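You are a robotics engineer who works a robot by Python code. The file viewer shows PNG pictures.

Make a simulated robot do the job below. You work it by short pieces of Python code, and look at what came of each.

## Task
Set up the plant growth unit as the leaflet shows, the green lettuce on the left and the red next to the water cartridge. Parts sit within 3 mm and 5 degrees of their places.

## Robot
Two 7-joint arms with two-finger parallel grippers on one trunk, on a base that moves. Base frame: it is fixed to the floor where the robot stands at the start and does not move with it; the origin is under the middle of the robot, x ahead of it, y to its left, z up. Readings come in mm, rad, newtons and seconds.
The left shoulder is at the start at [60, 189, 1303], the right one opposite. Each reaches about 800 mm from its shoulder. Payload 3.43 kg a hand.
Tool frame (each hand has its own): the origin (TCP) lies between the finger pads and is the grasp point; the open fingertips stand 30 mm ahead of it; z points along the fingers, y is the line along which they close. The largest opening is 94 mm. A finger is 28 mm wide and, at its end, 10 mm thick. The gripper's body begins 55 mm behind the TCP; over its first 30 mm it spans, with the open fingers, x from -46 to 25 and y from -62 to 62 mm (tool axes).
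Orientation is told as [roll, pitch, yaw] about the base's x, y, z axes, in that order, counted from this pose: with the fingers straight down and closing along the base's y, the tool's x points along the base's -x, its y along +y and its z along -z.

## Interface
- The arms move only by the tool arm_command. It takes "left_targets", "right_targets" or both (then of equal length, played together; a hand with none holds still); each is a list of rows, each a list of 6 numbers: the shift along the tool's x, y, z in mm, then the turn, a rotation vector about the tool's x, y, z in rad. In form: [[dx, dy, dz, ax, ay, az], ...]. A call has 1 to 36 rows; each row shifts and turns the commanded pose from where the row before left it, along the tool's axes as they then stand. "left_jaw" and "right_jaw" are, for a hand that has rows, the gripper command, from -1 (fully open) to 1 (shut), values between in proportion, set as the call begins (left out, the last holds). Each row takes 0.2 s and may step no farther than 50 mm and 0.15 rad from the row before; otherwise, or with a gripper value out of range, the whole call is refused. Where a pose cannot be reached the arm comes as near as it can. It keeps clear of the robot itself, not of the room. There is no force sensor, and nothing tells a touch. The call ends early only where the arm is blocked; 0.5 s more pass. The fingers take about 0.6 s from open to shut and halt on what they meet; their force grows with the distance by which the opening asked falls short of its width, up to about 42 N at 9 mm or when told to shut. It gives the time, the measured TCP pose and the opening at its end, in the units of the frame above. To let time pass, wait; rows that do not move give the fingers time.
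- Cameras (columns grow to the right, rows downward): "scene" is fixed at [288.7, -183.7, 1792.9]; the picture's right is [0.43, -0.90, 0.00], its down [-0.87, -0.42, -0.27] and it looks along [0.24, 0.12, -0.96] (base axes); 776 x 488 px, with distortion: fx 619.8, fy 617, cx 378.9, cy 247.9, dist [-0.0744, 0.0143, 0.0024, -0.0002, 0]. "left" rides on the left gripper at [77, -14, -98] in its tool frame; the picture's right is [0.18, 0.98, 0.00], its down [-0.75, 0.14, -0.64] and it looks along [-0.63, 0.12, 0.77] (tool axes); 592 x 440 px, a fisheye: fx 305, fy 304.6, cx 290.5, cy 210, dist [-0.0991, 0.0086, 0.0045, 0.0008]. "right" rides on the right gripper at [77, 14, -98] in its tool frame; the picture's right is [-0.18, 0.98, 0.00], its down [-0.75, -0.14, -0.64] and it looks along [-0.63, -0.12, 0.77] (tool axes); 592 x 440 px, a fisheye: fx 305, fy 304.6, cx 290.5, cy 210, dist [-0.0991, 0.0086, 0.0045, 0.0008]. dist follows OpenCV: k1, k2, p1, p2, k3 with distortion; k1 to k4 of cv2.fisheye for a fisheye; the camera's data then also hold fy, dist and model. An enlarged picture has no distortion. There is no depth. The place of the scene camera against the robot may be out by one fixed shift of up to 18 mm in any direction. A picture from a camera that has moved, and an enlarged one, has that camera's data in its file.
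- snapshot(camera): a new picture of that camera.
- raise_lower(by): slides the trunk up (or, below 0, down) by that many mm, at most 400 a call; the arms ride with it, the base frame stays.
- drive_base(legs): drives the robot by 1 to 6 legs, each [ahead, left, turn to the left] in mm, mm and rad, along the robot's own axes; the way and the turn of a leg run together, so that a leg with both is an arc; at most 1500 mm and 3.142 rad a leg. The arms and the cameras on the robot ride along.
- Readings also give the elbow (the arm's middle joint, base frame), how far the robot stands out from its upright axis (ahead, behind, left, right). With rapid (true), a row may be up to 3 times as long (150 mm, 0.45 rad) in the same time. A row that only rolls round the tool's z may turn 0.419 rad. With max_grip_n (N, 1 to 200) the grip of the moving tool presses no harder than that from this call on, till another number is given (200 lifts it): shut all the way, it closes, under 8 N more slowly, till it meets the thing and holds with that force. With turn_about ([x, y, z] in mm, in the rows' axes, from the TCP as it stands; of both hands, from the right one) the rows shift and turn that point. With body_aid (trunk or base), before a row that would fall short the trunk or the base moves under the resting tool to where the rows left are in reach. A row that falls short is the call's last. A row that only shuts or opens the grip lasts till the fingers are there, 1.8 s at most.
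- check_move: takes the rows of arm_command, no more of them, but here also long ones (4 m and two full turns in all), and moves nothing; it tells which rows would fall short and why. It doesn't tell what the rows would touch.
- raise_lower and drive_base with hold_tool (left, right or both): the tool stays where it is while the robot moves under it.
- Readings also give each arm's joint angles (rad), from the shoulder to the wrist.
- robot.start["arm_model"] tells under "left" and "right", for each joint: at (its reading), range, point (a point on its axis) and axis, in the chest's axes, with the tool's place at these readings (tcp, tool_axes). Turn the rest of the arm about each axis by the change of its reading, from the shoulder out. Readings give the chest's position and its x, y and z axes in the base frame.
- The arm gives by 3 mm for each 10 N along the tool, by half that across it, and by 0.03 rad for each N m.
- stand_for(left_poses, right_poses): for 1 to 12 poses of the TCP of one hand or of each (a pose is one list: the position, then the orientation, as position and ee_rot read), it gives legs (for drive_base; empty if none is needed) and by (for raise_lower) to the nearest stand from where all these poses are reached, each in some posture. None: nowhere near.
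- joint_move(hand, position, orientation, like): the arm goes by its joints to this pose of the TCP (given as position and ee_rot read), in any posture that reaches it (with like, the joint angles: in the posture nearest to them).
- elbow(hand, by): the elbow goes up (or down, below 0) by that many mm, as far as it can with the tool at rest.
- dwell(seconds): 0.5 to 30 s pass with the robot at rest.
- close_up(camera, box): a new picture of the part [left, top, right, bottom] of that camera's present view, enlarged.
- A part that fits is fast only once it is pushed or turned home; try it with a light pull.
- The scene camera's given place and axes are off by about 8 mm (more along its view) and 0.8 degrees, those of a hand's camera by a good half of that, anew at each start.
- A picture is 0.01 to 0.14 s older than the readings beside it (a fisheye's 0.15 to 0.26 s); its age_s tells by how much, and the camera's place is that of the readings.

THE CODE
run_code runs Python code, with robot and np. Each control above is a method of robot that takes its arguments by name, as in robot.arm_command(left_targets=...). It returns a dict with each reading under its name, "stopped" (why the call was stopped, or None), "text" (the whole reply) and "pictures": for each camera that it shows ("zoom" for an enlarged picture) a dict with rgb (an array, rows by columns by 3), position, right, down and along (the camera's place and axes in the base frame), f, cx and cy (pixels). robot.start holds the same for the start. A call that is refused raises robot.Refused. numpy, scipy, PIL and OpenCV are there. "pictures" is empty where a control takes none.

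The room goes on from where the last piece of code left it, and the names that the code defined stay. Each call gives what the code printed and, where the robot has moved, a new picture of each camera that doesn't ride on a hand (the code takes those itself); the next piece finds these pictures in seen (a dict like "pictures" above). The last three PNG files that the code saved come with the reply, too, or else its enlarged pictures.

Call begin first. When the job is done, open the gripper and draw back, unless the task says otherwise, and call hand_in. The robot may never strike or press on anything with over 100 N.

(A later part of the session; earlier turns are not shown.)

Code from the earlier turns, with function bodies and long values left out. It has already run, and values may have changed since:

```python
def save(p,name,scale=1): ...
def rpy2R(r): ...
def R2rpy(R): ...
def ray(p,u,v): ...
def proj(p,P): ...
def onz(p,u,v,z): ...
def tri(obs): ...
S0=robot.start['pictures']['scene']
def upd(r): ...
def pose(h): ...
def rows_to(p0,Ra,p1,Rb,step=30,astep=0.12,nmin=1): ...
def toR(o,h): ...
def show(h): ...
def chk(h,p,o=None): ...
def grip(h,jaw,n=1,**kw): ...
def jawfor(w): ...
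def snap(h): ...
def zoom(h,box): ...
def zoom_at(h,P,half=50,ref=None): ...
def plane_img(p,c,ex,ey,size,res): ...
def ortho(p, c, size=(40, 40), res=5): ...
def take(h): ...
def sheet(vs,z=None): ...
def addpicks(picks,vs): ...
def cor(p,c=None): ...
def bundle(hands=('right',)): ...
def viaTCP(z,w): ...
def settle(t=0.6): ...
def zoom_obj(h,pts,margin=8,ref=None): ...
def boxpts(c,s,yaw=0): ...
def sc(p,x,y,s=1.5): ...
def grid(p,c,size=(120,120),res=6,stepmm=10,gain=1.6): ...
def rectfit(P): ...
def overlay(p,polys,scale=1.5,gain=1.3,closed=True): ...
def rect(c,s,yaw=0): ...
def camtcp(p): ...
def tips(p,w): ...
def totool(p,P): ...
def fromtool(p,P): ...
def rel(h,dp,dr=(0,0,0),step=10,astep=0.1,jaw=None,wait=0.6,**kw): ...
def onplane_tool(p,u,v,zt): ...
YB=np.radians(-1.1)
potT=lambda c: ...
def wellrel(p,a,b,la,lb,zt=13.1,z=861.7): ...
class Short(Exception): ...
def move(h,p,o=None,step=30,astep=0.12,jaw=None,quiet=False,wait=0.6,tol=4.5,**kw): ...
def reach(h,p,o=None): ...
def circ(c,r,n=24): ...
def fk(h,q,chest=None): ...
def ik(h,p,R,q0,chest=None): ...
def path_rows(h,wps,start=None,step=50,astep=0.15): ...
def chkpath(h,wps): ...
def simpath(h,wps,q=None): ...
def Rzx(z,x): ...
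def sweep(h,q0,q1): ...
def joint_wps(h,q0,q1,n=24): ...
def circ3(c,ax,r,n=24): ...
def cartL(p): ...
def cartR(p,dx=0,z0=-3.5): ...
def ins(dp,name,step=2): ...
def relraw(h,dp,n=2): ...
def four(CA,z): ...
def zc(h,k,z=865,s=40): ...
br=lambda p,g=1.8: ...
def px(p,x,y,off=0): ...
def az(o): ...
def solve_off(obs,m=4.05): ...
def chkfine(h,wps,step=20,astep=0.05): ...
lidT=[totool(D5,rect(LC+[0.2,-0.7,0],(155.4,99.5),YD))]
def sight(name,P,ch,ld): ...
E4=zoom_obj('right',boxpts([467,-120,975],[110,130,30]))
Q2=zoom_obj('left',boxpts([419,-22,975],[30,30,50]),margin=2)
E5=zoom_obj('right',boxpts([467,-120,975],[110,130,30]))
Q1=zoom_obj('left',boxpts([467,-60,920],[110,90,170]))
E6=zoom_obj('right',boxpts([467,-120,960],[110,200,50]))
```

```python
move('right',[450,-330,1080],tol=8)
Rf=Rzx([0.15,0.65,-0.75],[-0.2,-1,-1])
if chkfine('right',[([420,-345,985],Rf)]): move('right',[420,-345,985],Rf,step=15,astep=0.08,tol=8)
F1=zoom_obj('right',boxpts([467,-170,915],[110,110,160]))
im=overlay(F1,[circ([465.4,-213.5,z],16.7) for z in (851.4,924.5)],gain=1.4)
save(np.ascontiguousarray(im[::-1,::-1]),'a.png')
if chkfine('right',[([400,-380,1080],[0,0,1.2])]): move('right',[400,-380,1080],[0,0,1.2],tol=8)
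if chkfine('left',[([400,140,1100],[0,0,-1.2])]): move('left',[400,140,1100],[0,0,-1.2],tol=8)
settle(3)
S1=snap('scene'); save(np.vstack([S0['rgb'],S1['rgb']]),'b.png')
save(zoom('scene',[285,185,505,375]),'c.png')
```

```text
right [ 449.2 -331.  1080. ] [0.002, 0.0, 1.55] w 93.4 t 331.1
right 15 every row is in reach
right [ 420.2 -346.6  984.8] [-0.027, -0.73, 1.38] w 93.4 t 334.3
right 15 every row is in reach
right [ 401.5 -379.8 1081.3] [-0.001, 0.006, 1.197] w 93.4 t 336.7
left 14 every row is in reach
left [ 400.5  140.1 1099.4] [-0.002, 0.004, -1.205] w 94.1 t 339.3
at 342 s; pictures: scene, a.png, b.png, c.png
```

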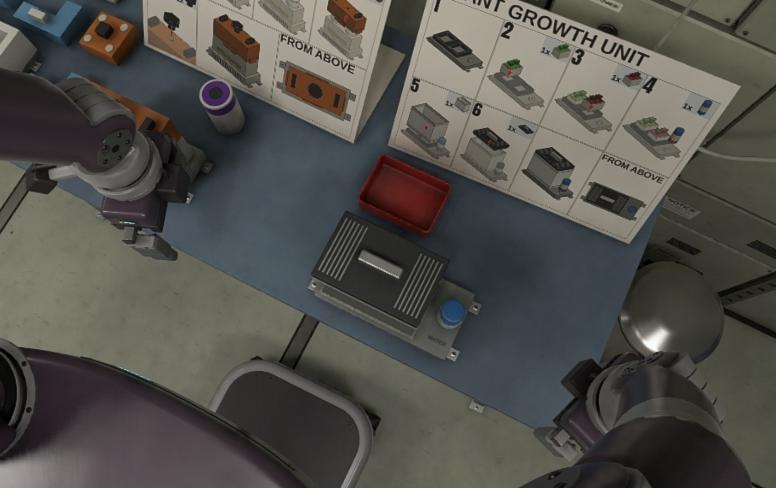

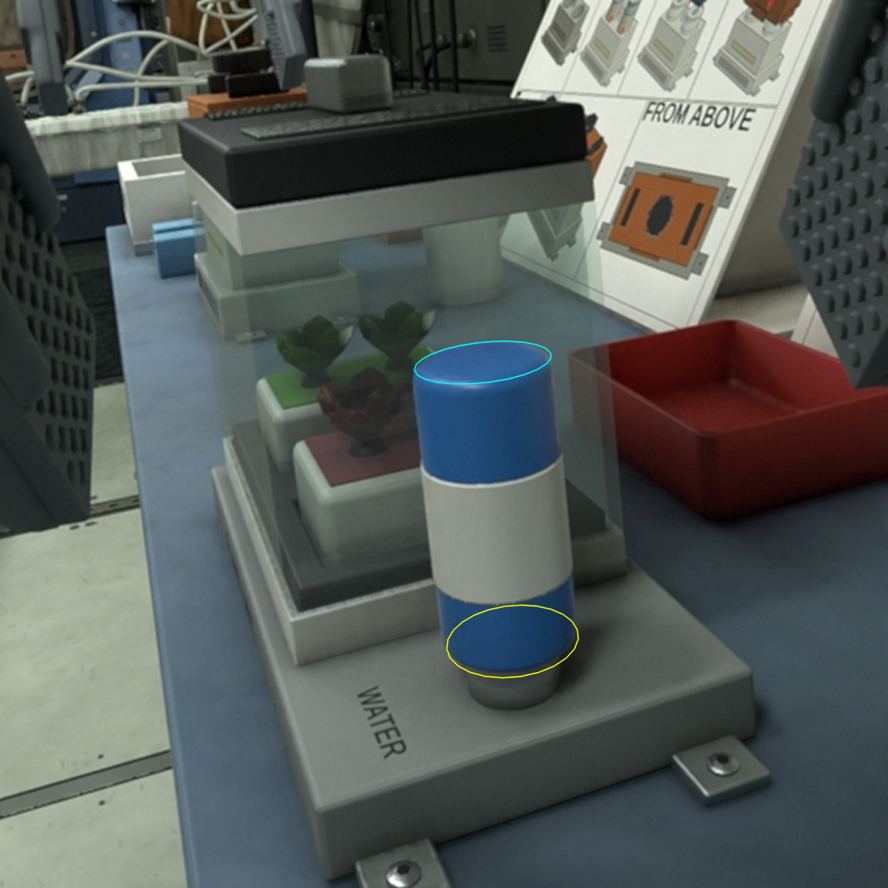

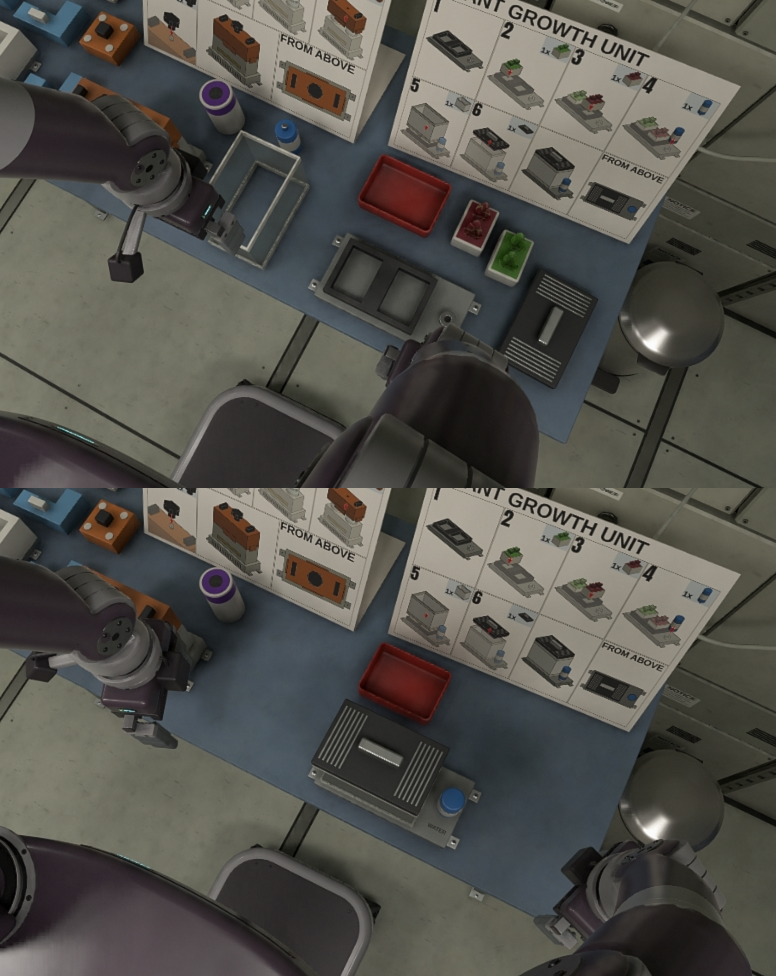

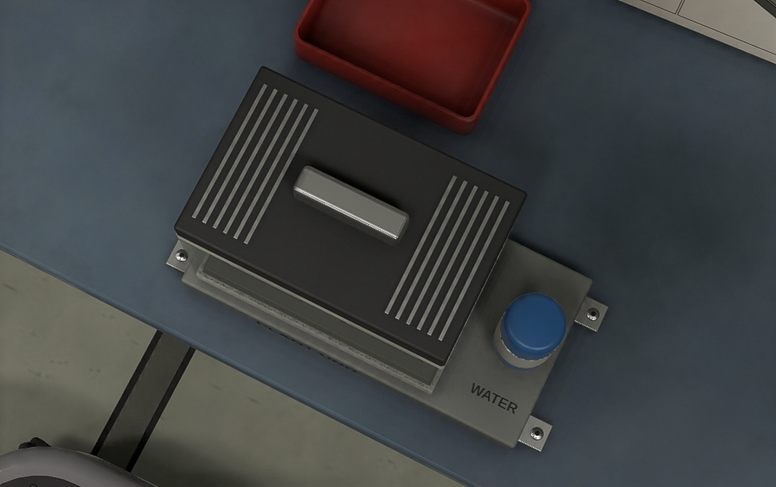

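Request:
hand_in()

```text
Handed in.
```

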